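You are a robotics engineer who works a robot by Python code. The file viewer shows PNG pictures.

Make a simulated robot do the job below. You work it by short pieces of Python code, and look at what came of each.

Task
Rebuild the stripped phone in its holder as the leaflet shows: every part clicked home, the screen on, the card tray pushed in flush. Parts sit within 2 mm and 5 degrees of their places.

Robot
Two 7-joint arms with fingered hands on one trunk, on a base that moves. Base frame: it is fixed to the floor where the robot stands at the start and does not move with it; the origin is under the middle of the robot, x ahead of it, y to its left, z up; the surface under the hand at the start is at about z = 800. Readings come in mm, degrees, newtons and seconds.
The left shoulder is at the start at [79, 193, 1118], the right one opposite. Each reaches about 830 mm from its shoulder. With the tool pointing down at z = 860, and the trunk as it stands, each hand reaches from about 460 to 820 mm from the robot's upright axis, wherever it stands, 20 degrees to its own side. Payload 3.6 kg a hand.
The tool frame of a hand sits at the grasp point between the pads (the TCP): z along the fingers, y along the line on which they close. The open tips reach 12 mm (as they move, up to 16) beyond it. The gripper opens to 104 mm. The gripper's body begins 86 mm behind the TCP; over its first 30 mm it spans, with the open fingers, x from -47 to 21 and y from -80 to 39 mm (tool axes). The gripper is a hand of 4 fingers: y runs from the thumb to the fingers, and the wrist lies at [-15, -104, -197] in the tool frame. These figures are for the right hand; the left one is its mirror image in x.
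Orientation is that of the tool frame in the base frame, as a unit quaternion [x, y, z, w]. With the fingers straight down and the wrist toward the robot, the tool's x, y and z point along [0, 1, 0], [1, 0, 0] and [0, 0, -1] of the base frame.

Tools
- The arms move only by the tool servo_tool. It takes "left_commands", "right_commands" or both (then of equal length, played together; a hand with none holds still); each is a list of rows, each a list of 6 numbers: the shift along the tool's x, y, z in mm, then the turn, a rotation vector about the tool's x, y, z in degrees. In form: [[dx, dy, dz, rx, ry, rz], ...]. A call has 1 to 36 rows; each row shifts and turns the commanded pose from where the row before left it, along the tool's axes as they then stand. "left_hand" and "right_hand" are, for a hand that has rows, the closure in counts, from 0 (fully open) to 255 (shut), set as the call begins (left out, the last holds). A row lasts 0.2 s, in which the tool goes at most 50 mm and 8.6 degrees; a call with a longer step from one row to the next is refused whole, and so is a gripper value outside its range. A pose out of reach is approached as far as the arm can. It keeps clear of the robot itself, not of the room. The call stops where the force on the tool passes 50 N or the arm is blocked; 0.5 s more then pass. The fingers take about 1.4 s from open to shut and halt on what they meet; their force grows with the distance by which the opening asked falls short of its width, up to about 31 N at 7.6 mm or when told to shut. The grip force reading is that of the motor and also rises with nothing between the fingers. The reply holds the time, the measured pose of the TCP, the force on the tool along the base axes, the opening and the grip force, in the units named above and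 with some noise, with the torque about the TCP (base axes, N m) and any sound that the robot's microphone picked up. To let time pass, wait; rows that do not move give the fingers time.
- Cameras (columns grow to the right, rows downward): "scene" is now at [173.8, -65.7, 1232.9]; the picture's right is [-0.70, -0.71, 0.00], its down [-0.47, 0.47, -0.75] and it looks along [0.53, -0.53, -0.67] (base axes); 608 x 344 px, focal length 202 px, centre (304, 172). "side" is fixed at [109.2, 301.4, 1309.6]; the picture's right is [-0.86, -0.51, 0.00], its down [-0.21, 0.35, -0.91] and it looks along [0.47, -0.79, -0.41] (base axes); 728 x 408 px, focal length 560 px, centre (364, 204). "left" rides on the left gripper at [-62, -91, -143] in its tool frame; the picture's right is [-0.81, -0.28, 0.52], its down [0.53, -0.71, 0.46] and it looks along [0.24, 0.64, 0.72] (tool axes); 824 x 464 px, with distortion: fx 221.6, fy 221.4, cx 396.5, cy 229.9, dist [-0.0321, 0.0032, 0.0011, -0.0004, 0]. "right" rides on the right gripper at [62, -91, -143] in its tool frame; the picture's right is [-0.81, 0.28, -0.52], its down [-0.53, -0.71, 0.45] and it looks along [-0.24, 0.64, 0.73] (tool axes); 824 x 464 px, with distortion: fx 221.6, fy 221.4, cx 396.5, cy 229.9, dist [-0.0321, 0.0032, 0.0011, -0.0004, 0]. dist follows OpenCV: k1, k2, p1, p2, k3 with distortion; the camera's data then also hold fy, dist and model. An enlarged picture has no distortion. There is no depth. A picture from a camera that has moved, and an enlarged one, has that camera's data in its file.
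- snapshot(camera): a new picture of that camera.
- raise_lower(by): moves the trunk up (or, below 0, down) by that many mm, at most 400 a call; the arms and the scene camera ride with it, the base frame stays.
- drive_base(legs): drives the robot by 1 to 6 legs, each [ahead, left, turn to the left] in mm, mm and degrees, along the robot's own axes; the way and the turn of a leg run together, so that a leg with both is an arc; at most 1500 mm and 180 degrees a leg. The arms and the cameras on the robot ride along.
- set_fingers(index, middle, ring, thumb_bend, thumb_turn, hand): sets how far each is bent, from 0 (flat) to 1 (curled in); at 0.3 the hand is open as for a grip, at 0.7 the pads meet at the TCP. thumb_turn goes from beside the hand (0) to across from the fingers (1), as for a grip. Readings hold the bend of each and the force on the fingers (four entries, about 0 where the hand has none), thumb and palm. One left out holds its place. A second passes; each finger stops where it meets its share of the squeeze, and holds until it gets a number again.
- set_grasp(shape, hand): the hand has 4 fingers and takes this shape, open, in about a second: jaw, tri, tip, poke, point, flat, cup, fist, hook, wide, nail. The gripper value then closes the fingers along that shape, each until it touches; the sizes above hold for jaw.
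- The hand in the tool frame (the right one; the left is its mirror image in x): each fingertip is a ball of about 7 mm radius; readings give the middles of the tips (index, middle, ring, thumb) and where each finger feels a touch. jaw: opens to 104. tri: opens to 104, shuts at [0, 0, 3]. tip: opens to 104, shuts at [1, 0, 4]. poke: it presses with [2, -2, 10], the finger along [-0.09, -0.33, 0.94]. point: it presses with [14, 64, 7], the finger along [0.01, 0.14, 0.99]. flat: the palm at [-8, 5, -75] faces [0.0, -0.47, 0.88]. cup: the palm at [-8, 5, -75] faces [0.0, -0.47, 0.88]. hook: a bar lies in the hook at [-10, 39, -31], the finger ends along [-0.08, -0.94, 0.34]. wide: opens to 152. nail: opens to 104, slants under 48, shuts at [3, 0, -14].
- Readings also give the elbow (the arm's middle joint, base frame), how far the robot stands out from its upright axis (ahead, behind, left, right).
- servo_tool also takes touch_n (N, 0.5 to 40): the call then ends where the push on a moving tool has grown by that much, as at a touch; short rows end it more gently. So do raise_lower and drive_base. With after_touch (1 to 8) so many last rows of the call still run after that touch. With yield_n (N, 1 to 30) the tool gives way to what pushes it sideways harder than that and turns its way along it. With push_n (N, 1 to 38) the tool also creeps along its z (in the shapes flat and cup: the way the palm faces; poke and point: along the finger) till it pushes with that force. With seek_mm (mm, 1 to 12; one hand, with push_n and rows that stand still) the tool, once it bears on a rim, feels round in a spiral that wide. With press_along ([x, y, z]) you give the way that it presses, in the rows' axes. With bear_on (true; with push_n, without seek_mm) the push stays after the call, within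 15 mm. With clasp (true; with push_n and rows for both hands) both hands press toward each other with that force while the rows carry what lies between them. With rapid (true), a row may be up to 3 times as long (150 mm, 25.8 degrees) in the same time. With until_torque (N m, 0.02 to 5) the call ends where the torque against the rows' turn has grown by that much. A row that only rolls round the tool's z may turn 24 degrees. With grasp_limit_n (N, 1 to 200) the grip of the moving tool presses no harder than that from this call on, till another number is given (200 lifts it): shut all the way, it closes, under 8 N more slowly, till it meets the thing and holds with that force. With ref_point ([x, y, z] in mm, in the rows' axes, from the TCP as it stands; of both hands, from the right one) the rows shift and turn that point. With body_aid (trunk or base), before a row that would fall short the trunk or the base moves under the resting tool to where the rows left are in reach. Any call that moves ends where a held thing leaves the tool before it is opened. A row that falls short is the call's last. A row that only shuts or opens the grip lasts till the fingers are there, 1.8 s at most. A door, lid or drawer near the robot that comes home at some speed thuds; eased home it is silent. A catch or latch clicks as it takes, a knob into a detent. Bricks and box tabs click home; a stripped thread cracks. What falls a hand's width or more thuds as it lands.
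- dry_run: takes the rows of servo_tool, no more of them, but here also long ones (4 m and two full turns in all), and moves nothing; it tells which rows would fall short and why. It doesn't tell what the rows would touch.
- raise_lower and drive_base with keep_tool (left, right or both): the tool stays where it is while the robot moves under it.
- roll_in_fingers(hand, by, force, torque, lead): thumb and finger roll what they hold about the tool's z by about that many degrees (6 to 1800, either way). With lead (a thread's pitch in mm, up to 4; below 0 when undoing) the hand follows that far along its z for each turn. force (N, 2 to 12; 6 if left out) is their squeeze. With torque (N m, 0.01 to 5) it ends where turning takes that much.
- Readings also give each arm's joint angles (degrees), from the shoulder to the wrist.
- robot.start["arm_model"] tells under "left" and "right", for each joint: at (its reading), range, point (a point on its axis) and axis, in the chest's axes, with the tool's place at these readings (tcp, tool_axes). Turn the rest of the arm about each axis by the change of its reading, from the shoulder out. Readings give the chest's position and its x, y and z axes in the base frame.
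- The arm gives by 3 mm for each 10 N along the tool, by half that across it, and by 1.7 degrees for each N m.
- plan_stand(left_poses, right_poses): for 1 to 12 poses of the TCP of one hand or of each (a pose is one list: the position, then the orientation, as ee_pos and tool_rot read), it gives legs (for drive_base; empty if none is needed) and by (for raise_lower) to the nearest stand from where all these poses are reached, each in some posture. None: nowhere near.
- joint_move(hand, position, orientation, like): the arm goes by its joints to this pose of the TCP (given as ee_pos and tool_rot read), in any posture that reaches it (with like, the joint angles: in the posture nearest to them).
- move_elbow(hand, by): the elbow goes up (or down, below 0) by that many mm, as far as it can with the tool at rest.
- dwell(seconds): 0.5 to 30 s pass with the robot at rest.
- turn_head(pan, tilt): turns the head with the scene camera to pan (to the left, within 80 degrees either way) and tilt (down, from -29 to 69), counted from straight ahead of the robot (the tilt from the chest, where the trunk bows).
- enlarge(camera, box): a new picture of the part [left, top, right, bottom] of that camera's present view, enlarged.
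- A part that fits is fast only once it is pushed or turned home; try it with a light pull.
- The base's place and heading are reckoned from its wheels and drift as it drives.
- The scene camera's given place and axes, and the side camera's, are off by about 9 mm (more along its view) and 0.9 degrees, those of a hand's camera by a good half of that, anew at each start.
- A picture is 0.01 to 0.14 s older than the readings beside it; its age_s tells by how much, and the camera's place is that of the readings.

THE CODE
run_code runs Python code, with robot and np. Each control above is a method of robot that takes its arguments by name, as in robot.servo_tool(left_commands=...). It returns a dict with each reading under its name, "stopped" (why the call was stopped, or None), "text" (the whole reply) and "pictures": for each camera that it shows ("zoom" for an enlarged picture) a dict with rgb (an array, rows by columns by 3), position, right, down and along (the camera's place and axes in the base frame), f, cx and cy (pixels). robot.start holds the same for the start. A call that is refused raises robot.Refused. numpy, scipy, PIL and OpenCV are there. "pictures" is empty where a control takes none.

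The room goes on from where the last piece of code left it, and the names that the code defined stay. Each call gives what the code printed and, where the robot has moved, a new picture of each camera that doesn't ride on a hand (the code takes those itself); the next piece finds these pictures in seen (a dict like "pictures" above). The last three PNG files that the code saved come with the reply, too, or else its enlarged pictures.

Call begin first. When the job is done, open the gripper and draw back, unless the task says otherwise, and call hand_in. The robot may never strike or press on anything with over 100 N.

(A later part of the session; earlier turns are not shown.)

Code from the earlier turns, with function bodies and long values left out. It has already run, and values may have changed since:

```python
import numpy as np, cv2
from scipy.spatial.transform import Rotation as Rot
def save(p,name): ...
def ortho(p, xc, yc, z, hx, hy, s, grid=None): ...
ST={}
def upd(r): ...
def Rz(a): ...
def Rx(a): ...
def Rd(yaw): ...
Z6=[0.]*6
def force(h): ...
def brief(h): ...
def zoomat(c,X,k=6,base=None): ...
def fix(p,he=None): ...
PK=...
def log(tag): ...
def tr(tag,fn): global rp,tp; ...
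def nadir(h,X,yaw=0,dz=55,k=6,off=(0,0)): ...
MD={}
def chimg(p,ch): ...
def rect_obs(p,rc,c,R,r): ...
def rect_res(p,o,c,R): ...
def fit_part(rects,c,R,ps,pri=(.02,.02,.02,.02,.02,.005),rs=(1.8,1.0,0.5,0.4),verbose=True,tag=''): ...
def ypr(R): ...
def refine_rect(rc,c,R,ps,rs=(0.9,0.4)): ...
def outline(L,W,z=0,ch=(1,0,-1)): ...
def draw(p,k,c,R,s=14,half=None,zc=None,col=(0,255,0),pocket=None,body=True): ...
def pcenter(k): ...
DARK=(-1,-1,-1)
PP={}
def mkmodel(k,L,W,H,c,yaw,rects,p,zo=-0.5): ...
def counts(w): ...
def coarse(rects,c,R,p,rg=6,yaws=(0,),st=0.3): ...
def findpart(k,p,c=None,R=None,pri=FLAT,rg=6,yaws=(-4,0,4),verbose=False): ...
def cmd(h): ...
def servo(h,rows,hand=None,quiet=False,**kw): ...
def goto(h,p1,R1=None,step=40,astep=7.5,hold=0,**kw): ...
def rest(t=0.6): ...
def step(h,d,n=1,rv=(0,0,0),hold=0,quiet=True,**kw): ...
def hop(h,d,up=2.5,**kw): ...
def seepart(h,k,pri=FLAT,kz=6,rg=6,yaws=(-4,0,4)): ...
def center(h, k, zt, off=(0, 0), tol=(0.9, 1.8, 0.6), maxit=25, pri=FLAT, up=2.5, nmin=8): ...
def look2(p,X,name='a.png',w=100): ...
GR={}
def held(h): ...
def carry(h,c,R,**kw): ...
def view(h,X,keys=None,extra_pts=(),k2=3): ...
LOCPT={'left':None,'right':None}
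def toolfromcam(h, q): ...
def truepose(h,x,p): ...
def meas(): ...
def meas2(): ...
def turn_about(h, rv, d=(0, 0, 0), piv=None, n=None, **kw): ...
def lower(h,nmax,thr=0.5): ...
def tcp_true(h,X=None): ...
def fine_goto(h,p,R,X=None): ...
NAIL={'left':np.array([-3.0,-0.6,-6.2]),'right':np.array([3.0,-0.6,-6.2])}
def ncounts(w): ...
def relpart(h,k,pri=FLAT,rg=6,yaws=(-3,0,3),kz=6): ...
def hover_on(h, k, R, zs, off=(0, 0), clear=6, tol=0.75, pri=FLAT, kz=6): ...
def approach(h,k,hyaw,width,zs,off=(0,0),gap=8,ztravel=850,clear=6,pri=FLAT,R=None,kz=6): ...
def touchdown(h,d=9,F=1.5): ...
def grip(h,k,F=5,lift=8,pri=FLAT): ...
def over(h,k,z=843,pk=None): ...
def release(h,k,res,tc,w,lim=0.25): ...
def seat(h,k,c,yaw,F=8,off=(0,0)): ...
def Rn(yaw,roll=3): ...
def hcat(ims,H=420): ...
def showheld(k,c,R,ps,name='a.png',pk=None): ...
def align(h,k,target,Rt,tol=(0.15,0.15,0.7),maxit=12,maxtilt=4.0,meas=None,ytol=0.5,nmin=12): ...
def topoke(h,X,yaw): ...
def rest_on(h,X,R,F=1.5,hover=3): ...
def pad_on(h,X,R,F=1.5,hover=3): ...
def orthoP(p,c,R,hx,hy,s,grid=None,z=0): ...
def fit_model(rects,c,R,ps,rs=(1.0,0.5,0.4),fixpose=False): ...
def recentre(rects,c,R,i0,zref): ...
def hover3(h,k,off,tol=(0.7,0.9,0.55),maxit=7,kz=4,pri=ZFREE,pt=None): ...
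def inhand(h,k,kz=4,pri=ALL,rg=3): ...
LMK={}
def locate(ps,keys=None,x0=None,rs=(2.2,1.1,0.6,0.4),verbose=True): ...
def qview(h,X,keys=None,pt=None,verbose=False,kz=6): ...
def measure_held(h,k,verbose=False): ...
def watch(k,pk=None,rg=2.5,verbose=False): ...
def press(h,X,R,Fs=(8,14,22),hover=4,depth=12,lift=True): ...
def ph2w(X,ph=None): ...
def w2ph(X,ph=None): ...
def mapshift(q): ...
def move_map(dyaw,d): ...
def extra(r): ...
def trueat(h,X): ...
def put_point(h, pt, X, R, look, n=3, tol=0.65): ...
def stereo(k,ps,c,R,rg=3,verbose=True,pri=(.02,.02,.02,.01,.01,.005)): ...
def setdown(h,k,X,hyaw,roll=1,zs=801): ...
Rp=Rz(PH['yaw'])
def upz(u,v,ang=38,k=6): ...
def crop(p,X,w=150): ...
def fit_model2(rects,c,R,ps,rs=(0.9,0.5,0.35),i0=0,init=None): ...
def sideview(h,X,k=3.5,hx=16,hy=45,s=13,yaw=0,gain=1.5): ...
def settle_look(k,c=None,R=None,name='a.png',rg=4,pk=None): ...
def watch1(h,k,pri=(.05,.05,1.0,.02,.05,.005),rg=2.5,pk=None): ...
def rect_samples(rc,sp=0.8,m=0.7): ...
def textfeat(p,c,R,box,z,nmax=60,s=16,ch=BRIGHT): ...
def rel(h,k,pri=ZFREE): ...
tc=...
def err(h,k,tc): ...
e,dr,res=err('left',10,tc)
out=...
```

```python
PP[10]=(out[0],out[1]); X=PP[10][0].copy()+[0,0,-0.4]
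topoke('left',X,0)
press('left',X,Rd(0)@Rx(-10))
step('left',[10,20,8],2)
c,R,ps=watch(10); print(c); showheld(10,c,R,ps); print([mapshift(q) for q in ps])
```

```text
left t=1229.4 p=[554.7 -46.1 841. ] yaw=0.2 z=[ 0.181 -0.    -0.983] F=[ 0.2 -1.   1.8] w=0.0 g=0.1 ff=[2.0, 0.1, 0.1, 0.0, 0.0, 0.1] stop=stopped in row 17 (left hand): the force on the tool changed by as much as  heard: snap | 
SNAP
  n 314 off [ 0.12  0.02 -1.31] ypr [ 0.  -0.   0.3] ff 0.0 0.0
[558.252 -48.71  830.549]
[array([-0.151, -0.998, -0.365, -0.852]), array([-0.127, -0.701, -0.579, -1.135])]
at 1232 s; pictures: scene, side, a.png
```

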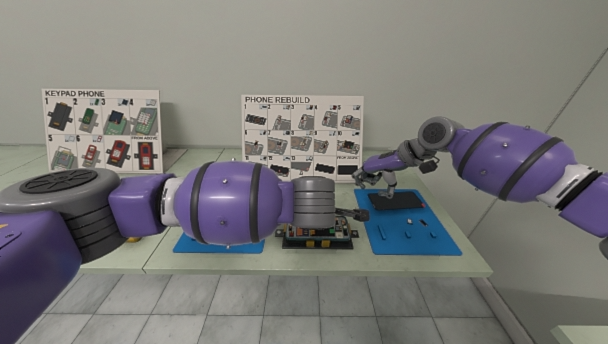

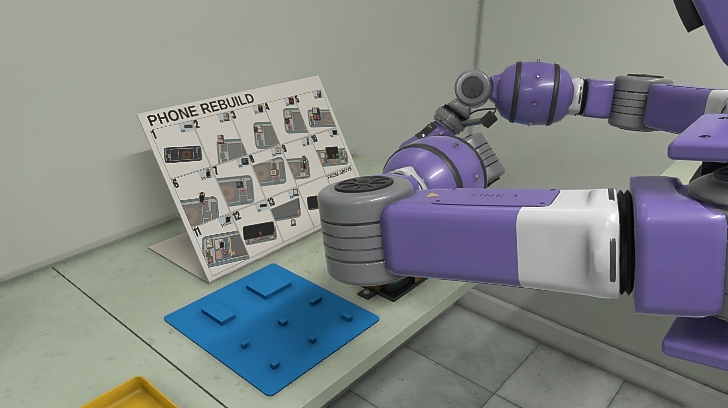

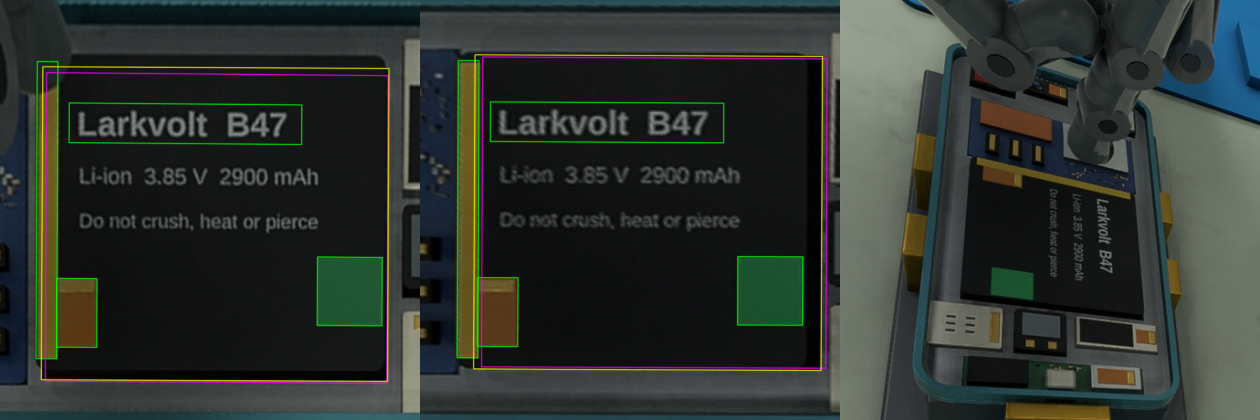

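```python
LMK[10]=PP[10]
goto('left',[620,40,880],Rd(0),quiet=True)
upd(robot.set_grasp(shape='nail',hand='left')); servo('left',[Z6]*3,hand=190,quiet=True)
LOCPT['left']=[558,-40,827]; X=np.array([544,-5,829.])
nadir('left',X,0,dz=40,off=(-15,0)); qa=qview('left',X)
nadir('left',X,0,dz=35,off=(-110,0)); qb=qview('left',X)
goto('left',[600,60,890],Rd(0),quiet=True)
BRD=[qa,qb]
X1=np.array([596,-338,804.])
goto('right',[640,-300,890],Rd(20),quiet=True)
V11=[nadir('right',X1,0,dz=45,off=(-15,0)),nadir('right',X1,0,dz=40,off=(-120,0)),nadir('right',X1,20,dz=45,off=(-30,100))]
save(np.hstack([orthoP(q,ph2w([544,-5,829]),Rp,18,16,18,2) for q in BRD]),'a.png')
save(np.hstack([ortho(q,X1[0],X1[1],X1[2],17,14,16,2) for q in V11]),'b.png')
```

```text
at 1247 s; pictures: scene, side, a.png, b.png
```

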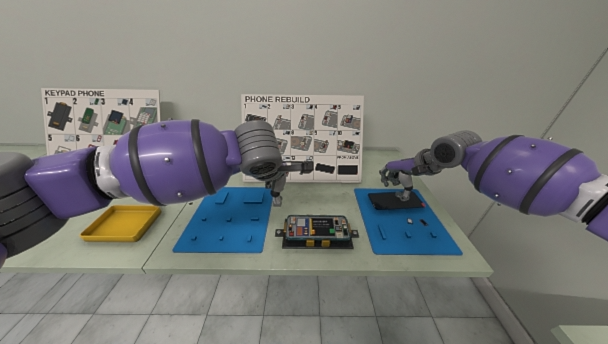

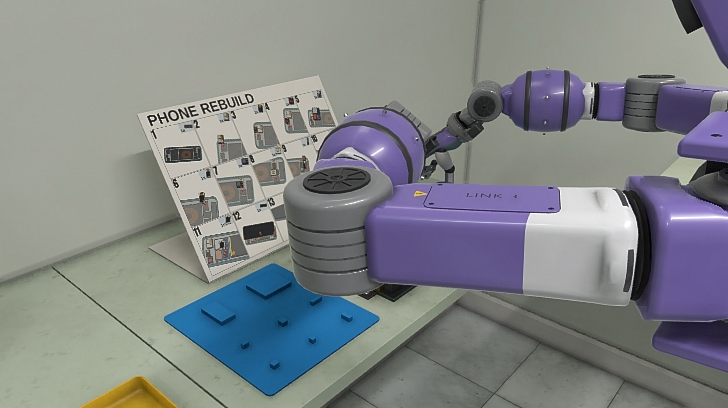

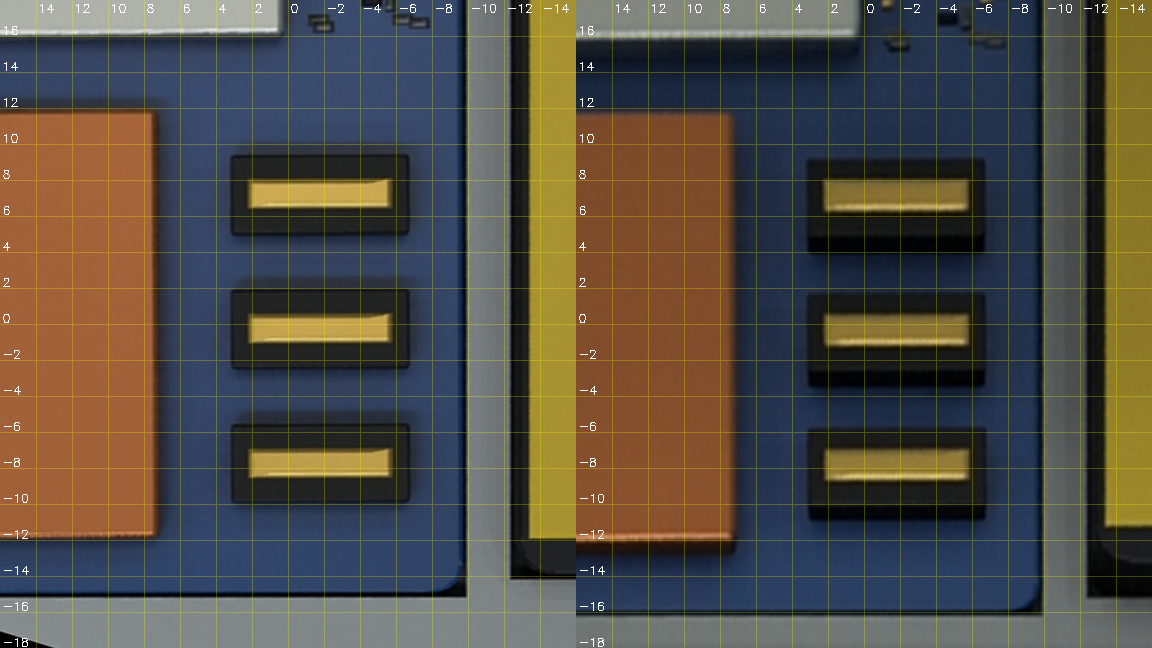

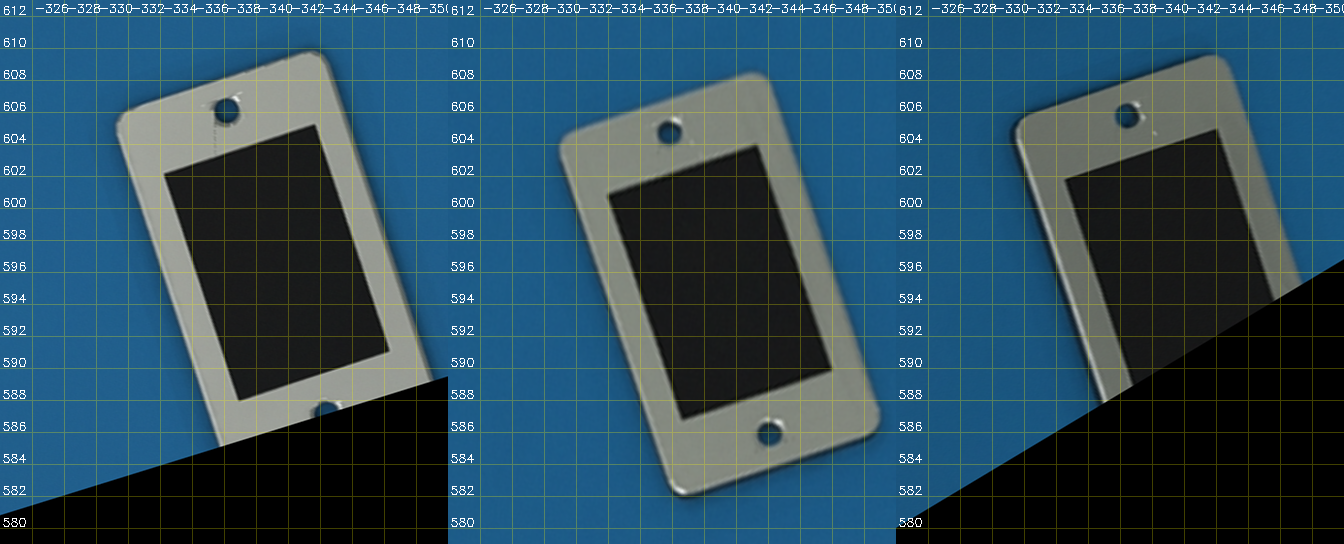

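```python
r11=[{'r':[-7.5,7.5,-5,5],'z':0,'ch':DARK},{'r':[-12,12,-7,7],'z':-0.2,'ch':(1,0.3,-0.3),'m':2}]
r11,cs,R=fit_model2(r11,[596.5,-339.2,804.0],Rz(18),V11,init=[0,1])
MD[11]={'L':24,'W':14,'H':0.8,'rects':[{'r':[-7.5,7.5,-5,5],'z':0,'ch':DARK},{'r':[-11.95,11.95,-6.95,6.95],'z':-0.25,'ch':(1,0.3,-0.3),'m':2}]}; PP[11]=(np.mean(cs,0),R)
PK11=[531.9,555.9,-13.75,0.25]
NAIL['right']=np.array([2.3,-0.4,-6.3])
yaw=ypr(R)[0]
res=approach('right',11,yaw,24,803.2,R=Rn(yaw,0.5),ztravel=845,gap=9,clear=5)
print(brief('right'),ST['right_fingertips'])
look2(res[2],res[0])
```

```text
med 0.011 yaw 18.290906911683795 [[ 596.8 -341.4  804. ]
 [ 595.6 -341.1  804. ]
 [ 596.5 -341.7  804. ]]
   [-7.63, 7.29, -4.79, 5.17] -0.0
   [-12.08, 11.82, -6.78, 7.16] -0.18
 0:n83 e[-1.7 -0.5 -9.8] dyaw 0.1; 1:n120 e[-1.1  1.1  1. ] dyaw 0.1; 2:n121 e[0.5 1.  0.6] dyaw 0.2; 3:n88 e[ 0.8 -0.3 -0.7] dyaw 0.2; 4:n89 e[ 0.8 -0.4  0.3] dyaw 0.2; 5:n83 e[-0.  -0.5  0. ] dyaw 0.2; ok
right t=1255.9 p=[ 597.6 -343.3  800.8] yaw=18.0 z=[ 0.008 -0.002 -1.   ] F=[ 0.2  0.4 -0.3] w=29.6 g=0.1 ff=[0.1, 0.0, 0.1, 0.0, 0.0, 0.0] stop=None [[1.6, 21.0, -14.2], [-9.0, -4.0, -46.9], [-25.2, -7.8, -55.2], [2.2, -21.8, -15.8]]
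at 1256 s; pictures: scene, side, a.png
```

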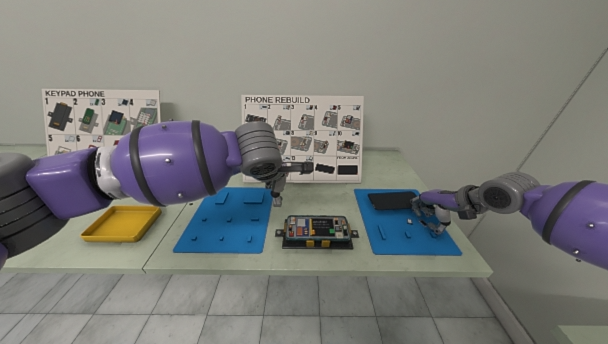

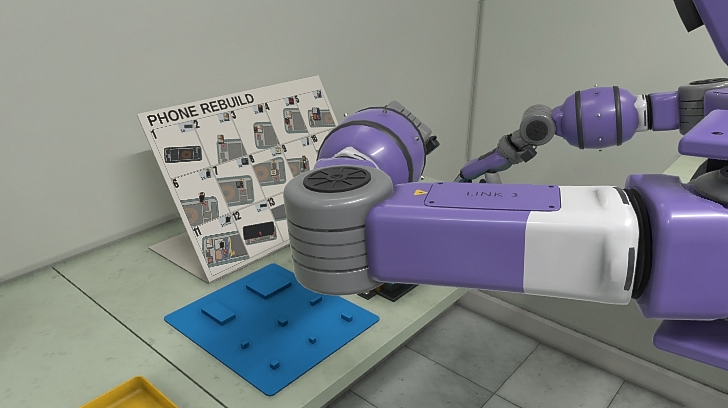

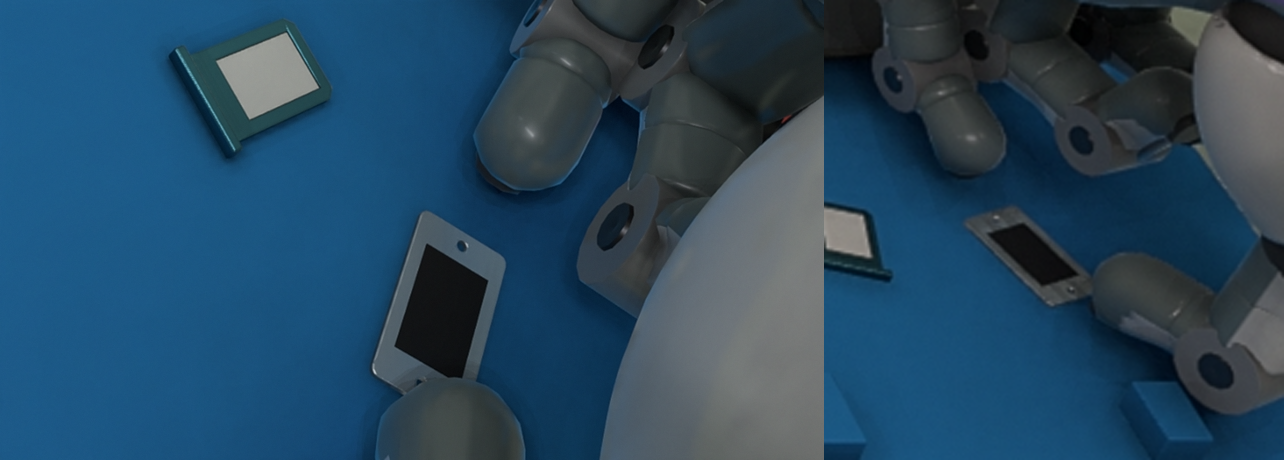

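```python
touchdown('right',8,F=2.0)
c2,R2,n,tp,tR,p=relpart('right',11); print(n,tR.T@(c2-tp),ST.get('right_touch')); look2(p,c2)
save(fix(zoomat('scene',[560,-345,808],6)),'b.png')
```

```text
right t=1259.5 p=[ 598.  -342.6  797.2] yaw=18.2 z=[ 0.008 -0.002 -1.   ] F=[ 1.4 -0.6  2.7] w=28.3 g=0.1 ff=[1.3, 0.0, 0.0, 0.0, 1.1, 0.1] stop=stopped in row 15 (right hand): the force on the tool changed by as much as 
  down right t=1260.0 p=[ 598.2 -342.6  797.2] yaw=18.2 z=[ 0.011 -0.002 -1.   ] F=[ 0.1 -0.5  1.9] w=27.9 g=0.0 ff=[1.5, 0.0, 0.0, 0.0, 1.3, 0.0] stop=None
105 [ 2.596 -1.852 -7.123] [[5.8, 16.8, -6.1], None, None, [7.3, -39.6, -15.0]]
at 1260 s; pictures: scene, side, a.png, b.png
```

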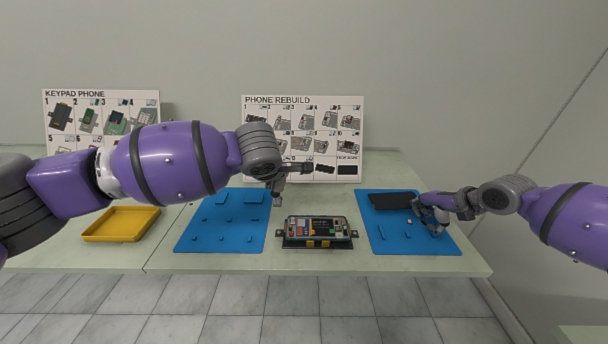

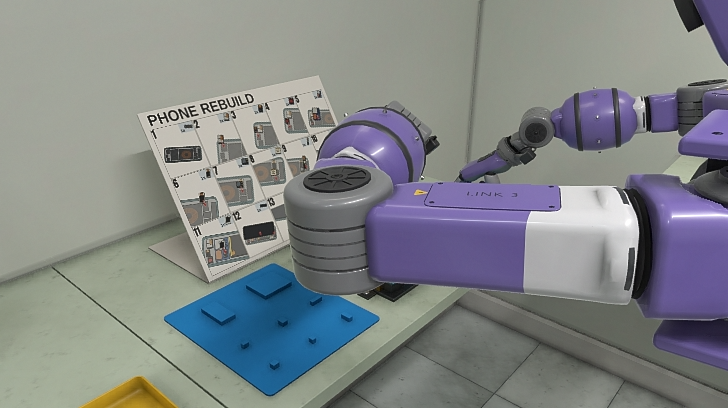

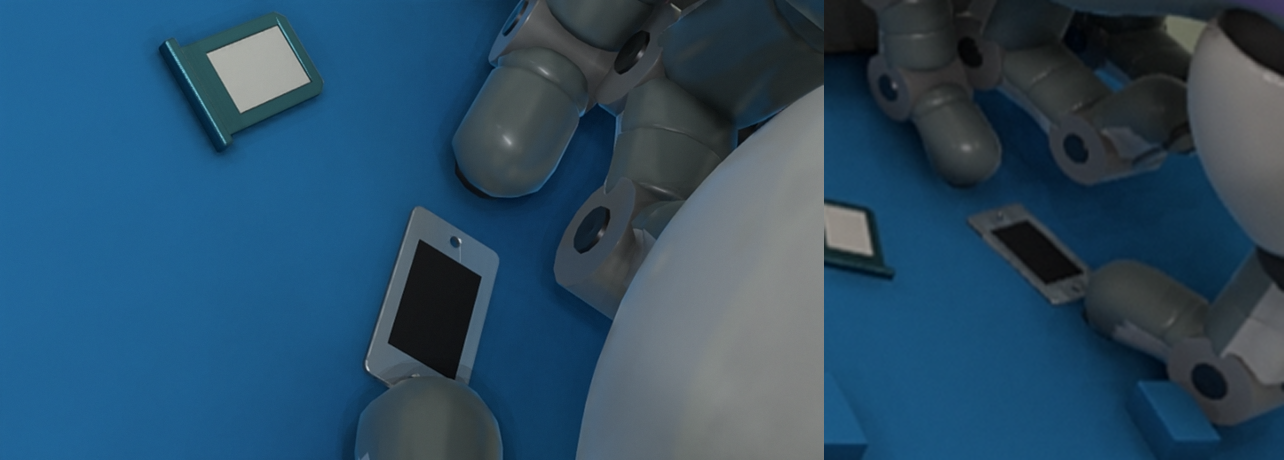

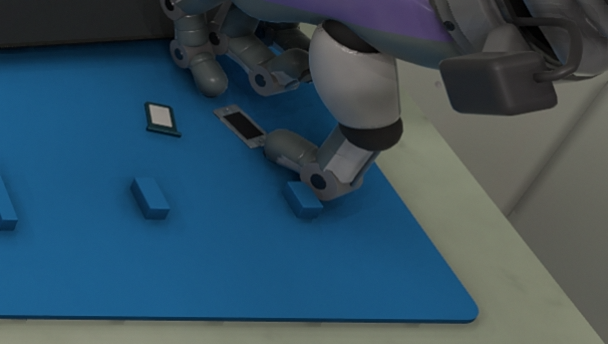

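```python
step('right',[0,0,4],2)
c2,R2,n,tp,tR,p=relpart('right',11); PP[11]=(c2,R2)
Rh=Rn(25,0.0); goto('right',cmd('right')+(tR-Rh)@NAIL['right'],Rh,quiet=True)
res=hover_on('right',11,Rh,803.2,clear=3.5,tol=0.7)
touchdown('right',7,F=2.0)
c2,R2,n,tp,tR,p=relpart('right',11); print(n,tR.T@(c2-tp),ST.get('right_touch')); look2(p,c2)
```

```text
0:n87 e[-0.5 -0.2 -0. ] dyaw -6.8; ok
right t=1265.6 p=[ 597.7 -342.9  795.3] yaw=25.2 z=[ 0.001  0.006 -1.   ] F=[-0.2  0.8  0.2] w=29.5 g=0.0 ff=[0.3, 0.0, 0.0, 0.0, 0.1, 0.0] stop=stopped in row 10 (right hand): the force on the tool changed by as much as 
  down right t=1266.1 p=[ 597.6 -342.9  795.2] yaw=25.2 z=[ 0.001  0.006 -1.   ] F=[ 0.3 -0.9  1.2] w=29.6 g=0.0 ff=[0.3, 0.0, 0.1, 0.0, 0.1, 0.0] stop=None
104 [ 2.646 -1.524 -7.306] [[5.8, 16.8, -6.1], None, None, [7.3, -39.6, -15.0]]
at 1267 s; pictures: scene, side, a.png
```

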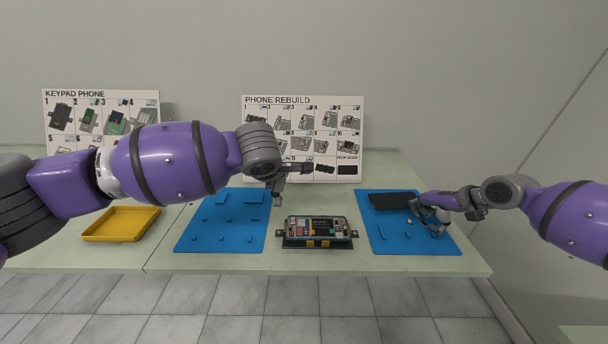

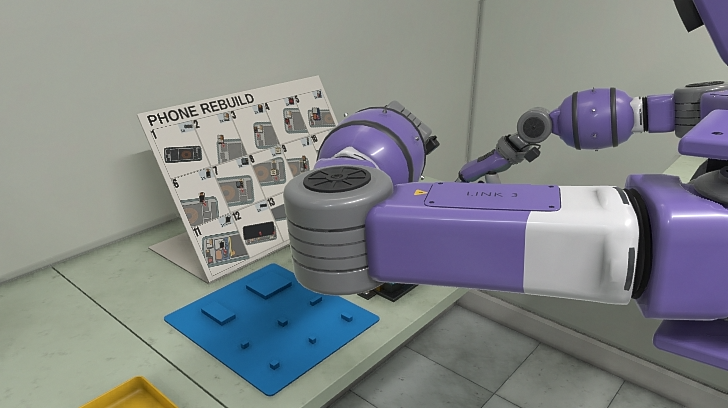

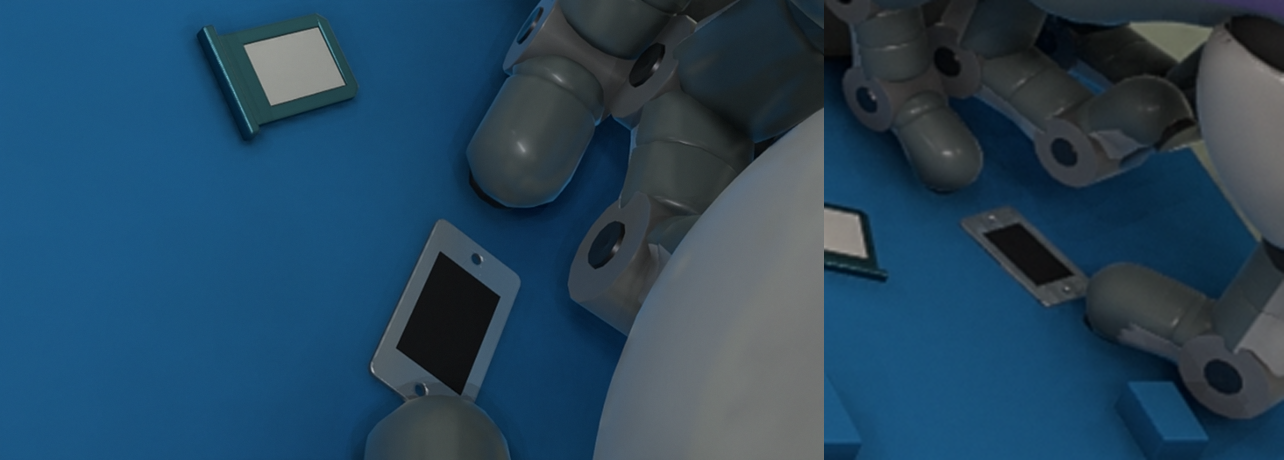

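```python
ST.pop('right_touch',None)
r=servo('right',[Z6]*5,push_n=3); print(r.get('right_touch'))
GR['right']=(np.array([2.5,-0.6,-7.3]),tR.T@R2)
r=servo('right',[Z6]*7,hand=255,grasp_limit_n=5,push_n=3); print(r.get('right_touch'))
step('right',[0,0,8],2); rest(0.5); print(brief('right'),ST.get('right_touch'))
p,c3=inhand('right',11,kz=6); look2(p,c3)
```

```text
right t=1267.7 p=[ 599.3 -342.   796. ] yaw=25.0 z=[ 0.005  0.009 -1.   ] F=[-0.5 -0.6  2.5] w=28.8 g=0.1 ff=[2.8, 0.0, 0.1, 0.0, 0.1, 0.0] stop=None 
[[6.2, 17.1, -7.3], None, None, None]
right t=1270.2 p=[ 597.8 -341.4  796.9] yaw=25.0 z=[ 0.001  0.006 -1.   ] F=[ 0.1 -0.2  0.7] w=9.5 g=4.9 ff=[1.1, 0.0, 0.1, 0.0, 0.1, 0.0] stop=None 
[[6.5, 14.5, -7.2], None, None, None]
right t=1271.2 p=[ 597.6 -340.9  799.2] yaw=25.2 z=[ 0.001  0.006 -1.   ] F=[-0.4 -0.6  0.5] w=0.2 g=4.7 ff=[0.0, 0.0, 0.1, 0.1, 0.0, 0.0] stop=stopped in row 2 (right hand): the held thing left the tool; the commanded  
right t=1271.7 p=[ 597.4 -340.9  799.1] yaw=25.0 z=[ 0.001  0.006 -1.   ] F=[-0.4 -0.3  0.3] w=0.2 g=5.5 ff=[0.1, 0.1, 0.0, 0.0, 0.0, 0.0] stop=None [[6.5, 14.5, -7.2], None, None, None]
  in hand 22 [ 4.04 -0.54 -8.93] ypr [22.  -4.3  5.6] right t=1272.2 p=[ 597.4 -341.1  799.1] yaw=25.0 z=[ 0.001  0.006 -1.   ] F=[ 0.5 -0.1  0.5] w=0.2 g=5.1 ff=[0.0, 0.0, 0.1, 0.1, 0.0, 0.0] stop=None
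at 1272 s; pictures: scene, side, a.png
```

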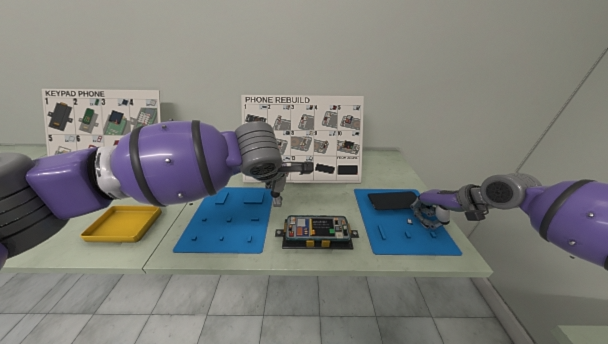

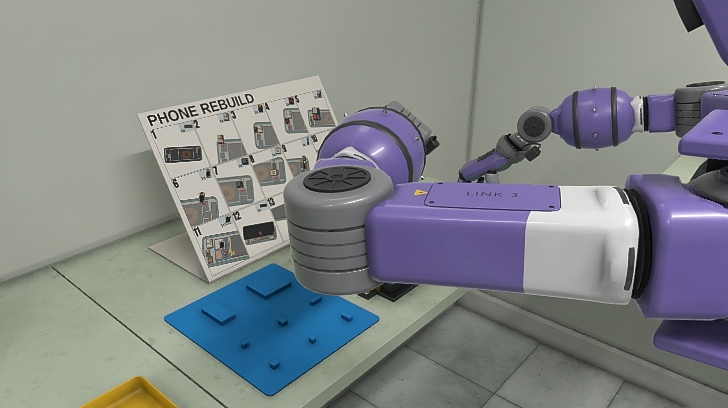

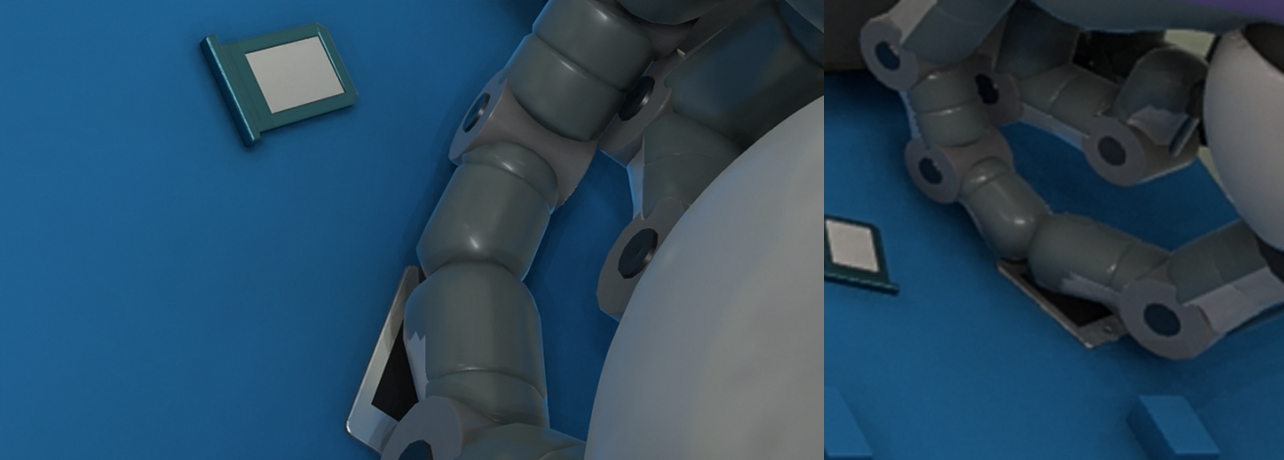

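```python
step('right',[0,0,10],3); servo('right',[Z6]*5,hand=ncounts(27),quiet=True)
PP[11]=(PP[11][0]+np.array([-4,-2,0]),PP[11][1])
c2,R2,n,tp,tR,p=relpart('right',11,rg=8,yaws=(-8,-4,0,4,8)); print(n,c2,ypr(R2)); PP[11]=(c2,R2)
look2(p,c2); save(ortho(fix(zoomat('right',[570,-345,805],3)),570,-345,811,40,30,8,5),'b.png')
```

```text
99 [ 587.95  -343.588  804.   ] [21.982 -0.    -0.   ]
at 1275 s; pictures: scene, side, a.png, b.png
```

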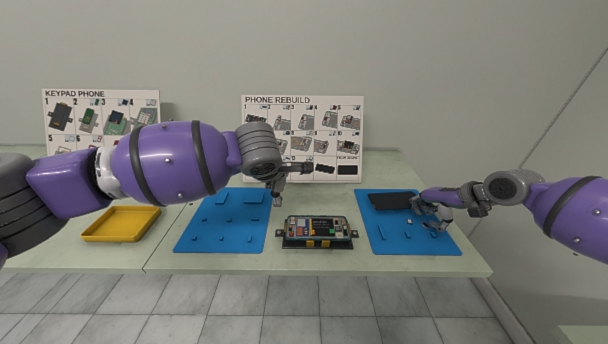

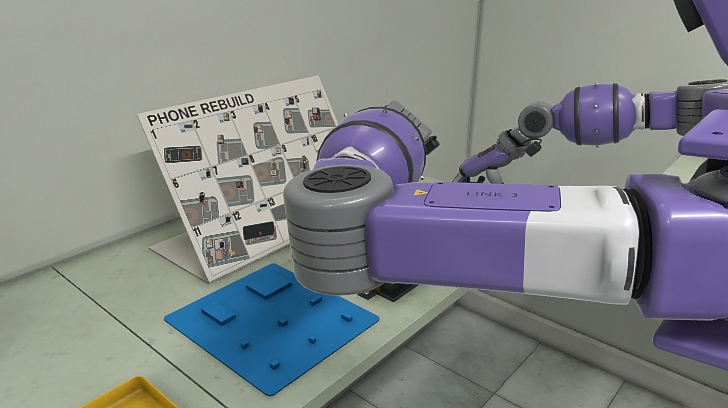

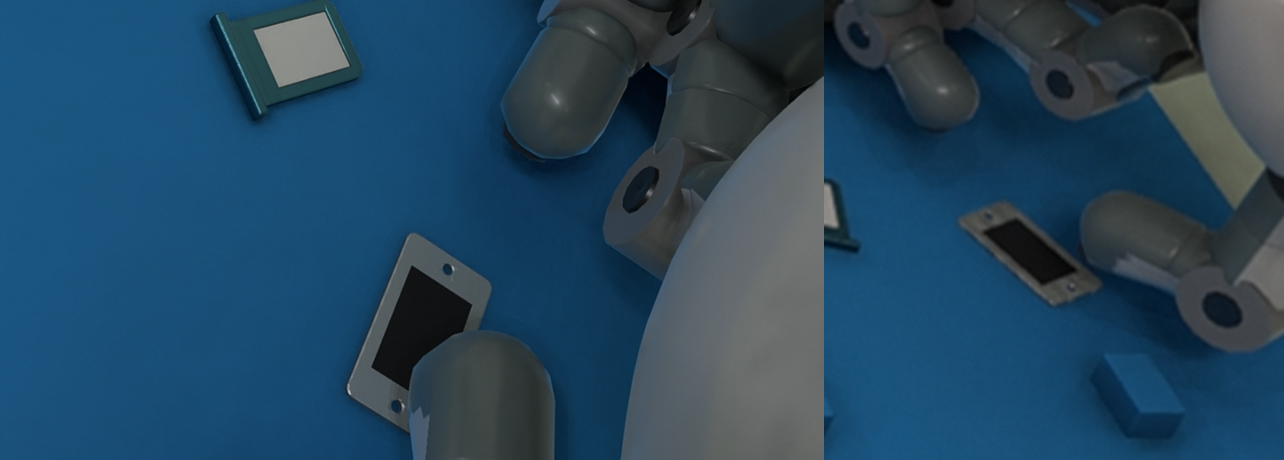

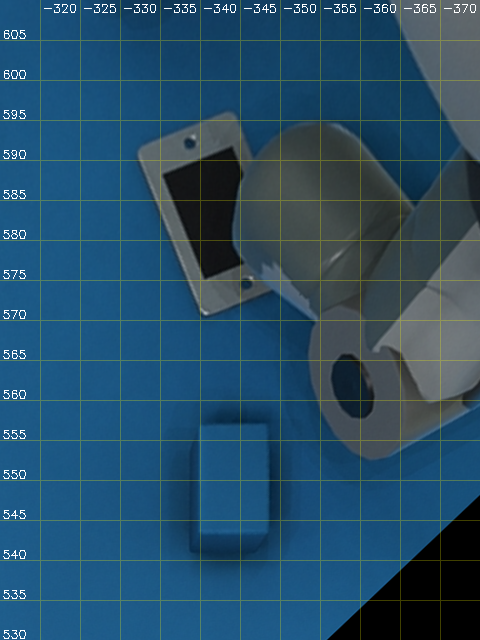

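```python
Rh=Rn(29,2.5)
res=approach('right',11,29,24,803.2,R=Rh,ztravel=812,gap=8,clear=3.5)
touchdown('right',7,F=2.0)
r=servo('right',[Z6]*6,push_n=4); print(r.get('right_touch'))
c2,R2,n,tp,tR,p=relpart('right',11); print(n,tR.T@(c2-tp)); look2(p,c2)
```

```text
0:n89 e[ 1.4  0.7 -8.8] dyaw -7.4; 1:n87 e[ 0.3 -0.2  0.2] dyaw -7.3; ok
right t=1280.6 p=[ 590.2 -343.9  796.4] yaw=29.1 z=[ 0.036  0.021 -0.999] F=[ 0.4 -0.3  1.8] w=27.8 g=0.0 ff=[0.0, 0.1, 0.1, 0.0, 1.2, 0.0] stop=stopped in row 9 (right hand): the force on the tool changed by as much as  
  down right t=1281.1 p=[ 590.2 -344.   796.4] yaw=29.1 z=[ 0.036  0.021 -0.999] F=[-0.1  0.1  1.6] w=27.8 g=0.1 ff=[0.0, 0.0, 0.0, 0.0, 1.4, 0.1] stop=None
right t=1282.5 p=[ 590.3 -344.3  796.2] yaw=29.1 z=[ 0.036  0.021 -0.999] F=[ 0.1 -0.3  3.5] w=27.8 g=0.1 ff=[0.0, 0.1, 0.1, 0.0, 3.7, 0.0] stop=None 
[None, None, None, [0.2, -22.2, -7.4]]
108 [ 2.82  -1.836 -8.407]
at 1283 s; pictures: scene, side, a.png
```

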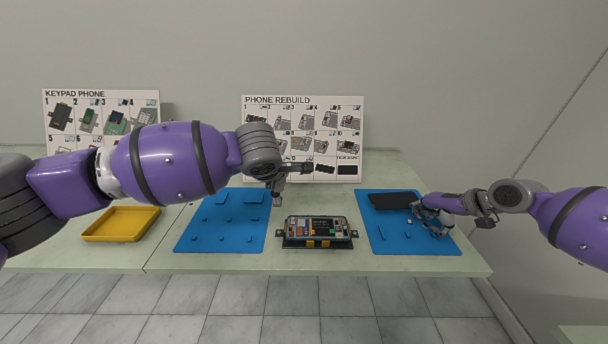

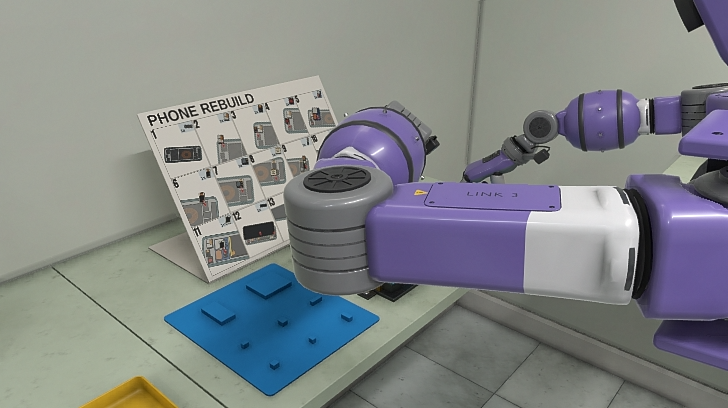

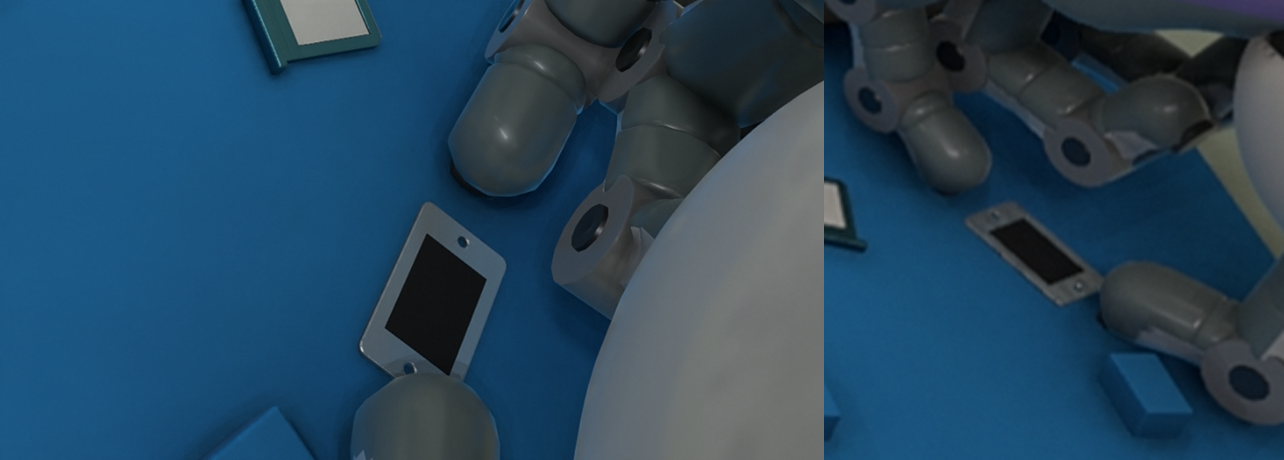

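```python
for d in(1.0,0.5,0.5):
    r=servo('right',[[0,0,0,d,0,0]]+[Z6]*6,push_n=4); print(r.get('right_touch'))
    ff=ST['right_finger forces']
    if ff[0]>0.8: break
```

```text
right t=1285.0 p=[ 590.2 -344.2  796.3] yaw=29.3 z=[ 0.022  0.014 -1.   ] F=[ 0.7 -0.8  3.5] w=27.7 g=0.1 ff=[0.0, 0.0, 0.0, 0.0, 3.5, 0.1] stop=None 
[None, None, None, [-0.3, -23.1, -7.4]]
right t=1286.8 p=[ 591.1 -344.6  796.1] yaw=29.5 z=[ 0.012  0.007 -1.   ] F=[-1.  -0.5  3.7] w=28.8 g=0.1 ff=[1.8, 0.0, 0.1, 0.1, 2.5, 0.0] stop=None 
[[6.5, 17.1, -8.1], None, None, [-0.4, -23.2, -8.4]]
at 1287 s; pictures: scene, side
```

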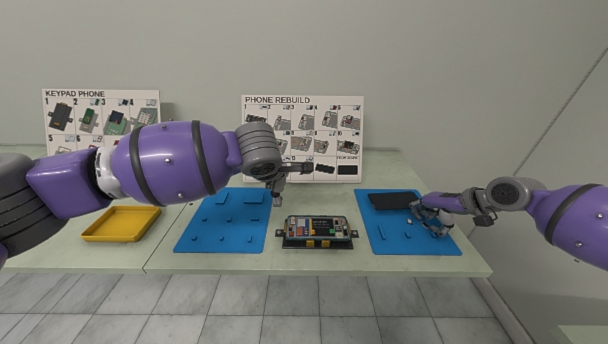

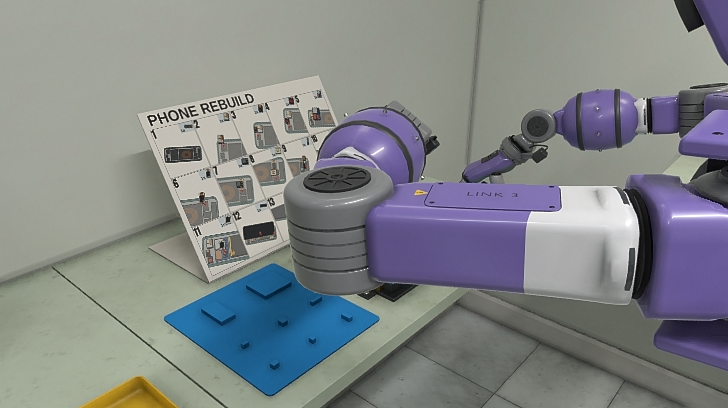

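```python
r=servo('right',[Z6]*7,hand=ncounts(12),grasp_limit_n=5,push_n=4); print(r.get('right_touch'))
c2,R2,n,tp,tR,p=relpart('right',11,yaws=(-4,0,4,8)); print(n,tR.T@(c2-tp),ypr(R2)); look2(p,c2); GR['right']=(tR.T@(c2-tp),tR.T@R2)
```

```text
right t=1288.5 p=[ 591.2 -344.8  796.5] yaw=29.3 z=[ 0.015  0.008 -1.   ] F=[0.2 0.  4.9] w=19.2 g=4.7 ff=[7.7, 0.0, 0.0, 0.0, 6.3, 0.0] stop=None 
[[3.8, 12.6, -7.0], None, None, [-1.5, -12.5, -6.8]]
76 [ 2.235  0.183 -6.67 ] [23.433 -0.    -0.   ]
at 1289 s; pictures: scene, side, a.png
```

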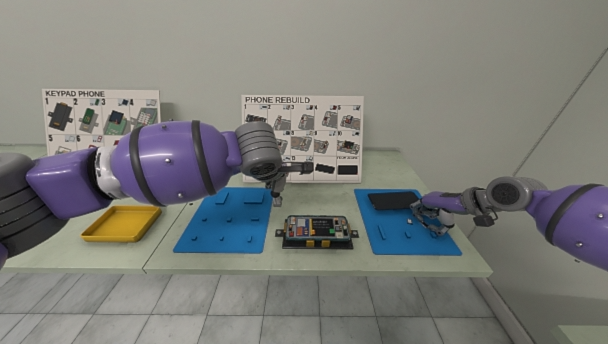

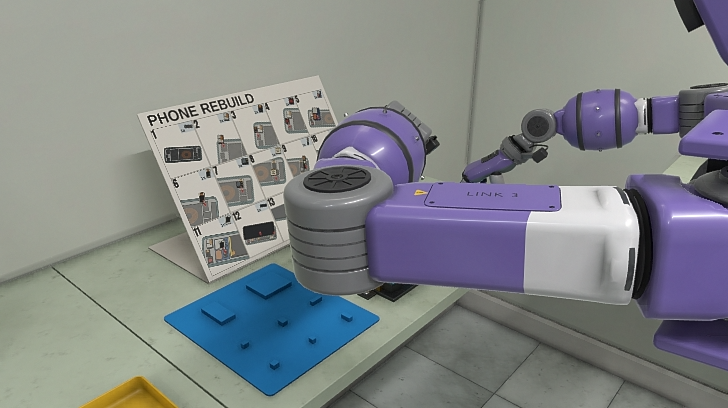

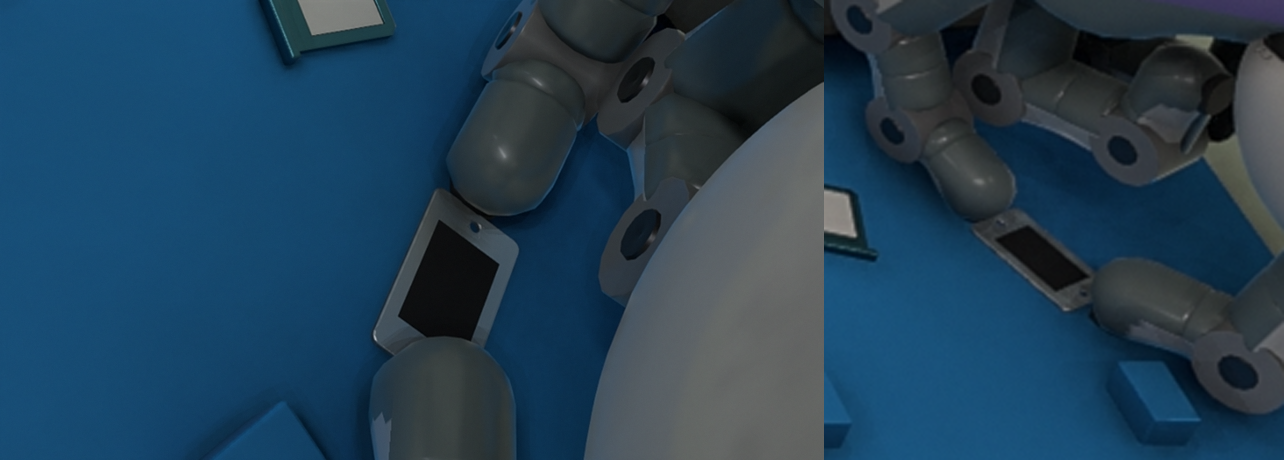

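```python
r=step('right',[0,0,4],2); r=rest(0.5); print(brief('right'),r.get('right_touch'))
p,c3=inhand('right',11,kz=6); look2(p,c3)
```

```text
right t=1290.2 p=[ 589.1 -343.8  798.1] yaw=29.5 z=[ 0.013  0.009 -1.   ] F=[ 0.3 -0.   0.7] w=18.3 g=5.6 ff=[4.8, 0.1, 0.1, 0.0, 4.8, 0.0] stop=None [[1.0, 12.2, -6.6], None, None, [-1.2, -13.0, -6.9]]
  in hand 99 [ 2.31 -0.13 -6.71] ypr [24.1  0.7 -0.6] right t=1290.7 p=[ 589.2 -343.7  798.2] yaw=29.5 z=[ 0.013  0.009 -1.   ] F=[ 0.2 -0.7  0.2] w=18.3 g=5.5 ff=[4.9, 0.0, 0.0, 0.0, 4.8, 0.0] stop=None
at 1291 s; pictures: scene, side, a.png
```

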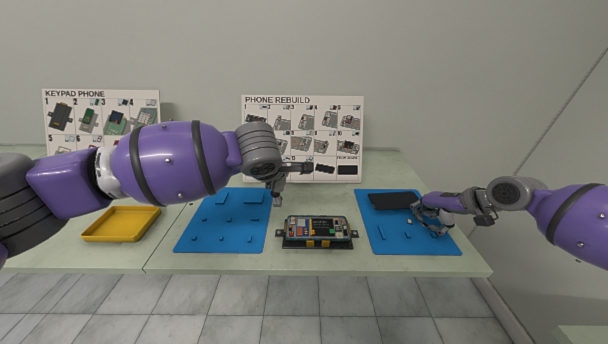

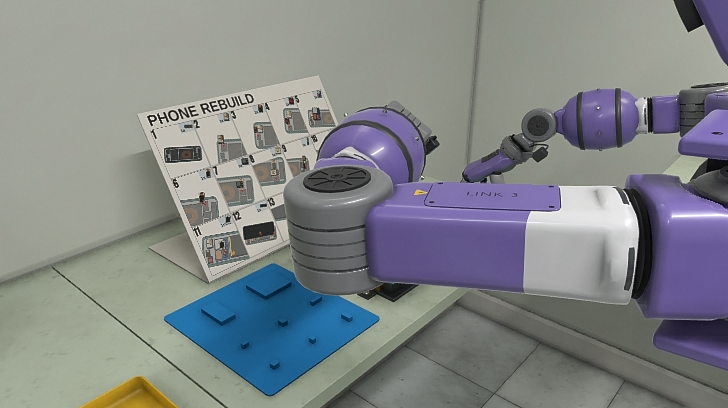

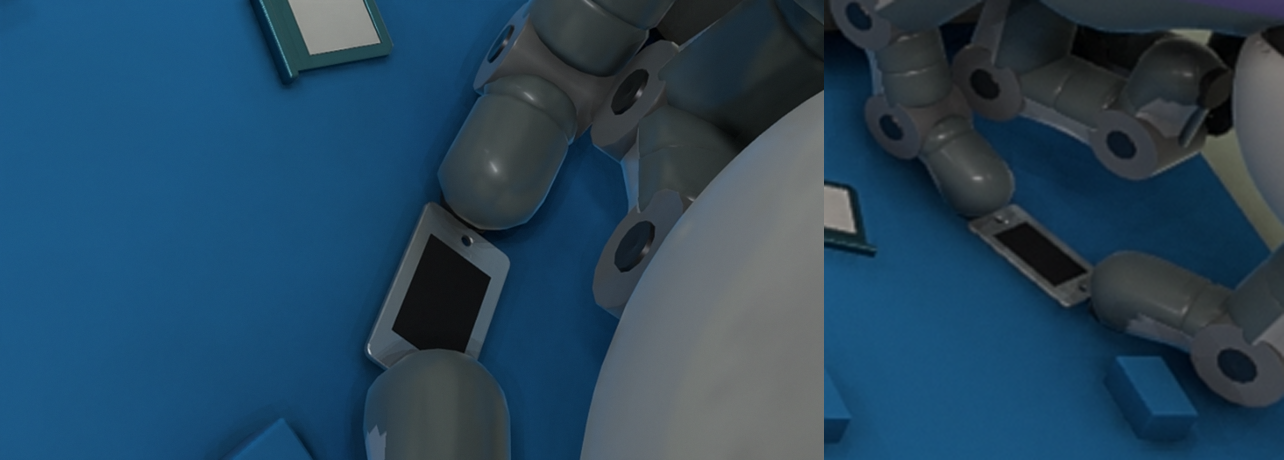

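```python
goto('left',[647,110,880],Rd(-60),quiet=True); goto('left',[647,110,865],Rd(-60),quiet=True)
PK[11]=[531.85,555.85,-13.75,0.25]; tc=pcenter(11)
step('right',[0,0,20],5); p,c3=inhand('right',11,kz=6)
ok=min(ST['right_finger forces'][0],ST['right_finger forces'][4])>2
if ok:
    carry('right',[560,-200,842],Rp,step=14,astep=4,quiet=True); p,c3=inhand('right',11,kz=6)
    ok=min(ST['right_finger forces'][0],ST['right_finger forces'][4])>2
if ok:
    carry('right',[tc[0],tc[1],842],Rp,step=14,quiet=True)
    LOCPT['left']=[558,0,827]; LOCPT['right']=[555,10,827]
    c,R,n,ps=measure_held('right',11,verbose=True); print(n,c,ypr(R),tc,GR['right'][0]); print(brief('right'))
    showheld(11,c,R,ps)
```

```text
in hand 95 [ 2.56 -0.55 -7.15] ypr [24.3  0.1 -0.3] right t=1295.5 p=[ 591.6 -345.   817.1] yaw=29.5 z=[ 0.013  0.009 -1.   ] F=[ 0.8 -0.4 -0.8] w=18.3 g=5.5 ff=[5.8, 0.1, 0.0, 0.0, 5.8, 0.1] stop=None
  in hand 83 [ 3.47 -1.99 -8.46] ypr [-2.1 -1.5 -0.8] right t=1298.7 p=[ 562.4 -202.6  833.7] yaw=4.7 z=[ 0.022  0.009 -1.   ] F=[0.2 0.6 0. ] w=18.1 g=5.0 ff=[5.4, 0.0, 0.0, 0.0, 5.4, 0.0] stop=None
locate right inl 644 dW [-0.06 -0.44 -1.1 ] rot [-0.15  0.05  0.03]
locate left inl 594 dW [-0.37 -1.33  1.35] rot [ 0.08  0.01 -0.14]
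part11 c [545.01  -7.8  840.46] ypr [ 1.24 -0.62  0.22] inl 183
183 [545.009  -7.796 840.462] [ 1.242 -0.623  0.225] [544.152  -6.677 826.963] [ 2.489 -1.028 -6.875]
right t=1302.4 p=[545.2  -8.3 832.8] yaw=6.5 z=[-0.011  0.023 -1.   ] F=[-0.2  0.3  0.3] w=17.8 g=4.6 ff=[5.2, 0.0, 0.1, 0.0, 5.3, 0.0] stop=None
at 1302 s; pictures: scene, side, a.png
```

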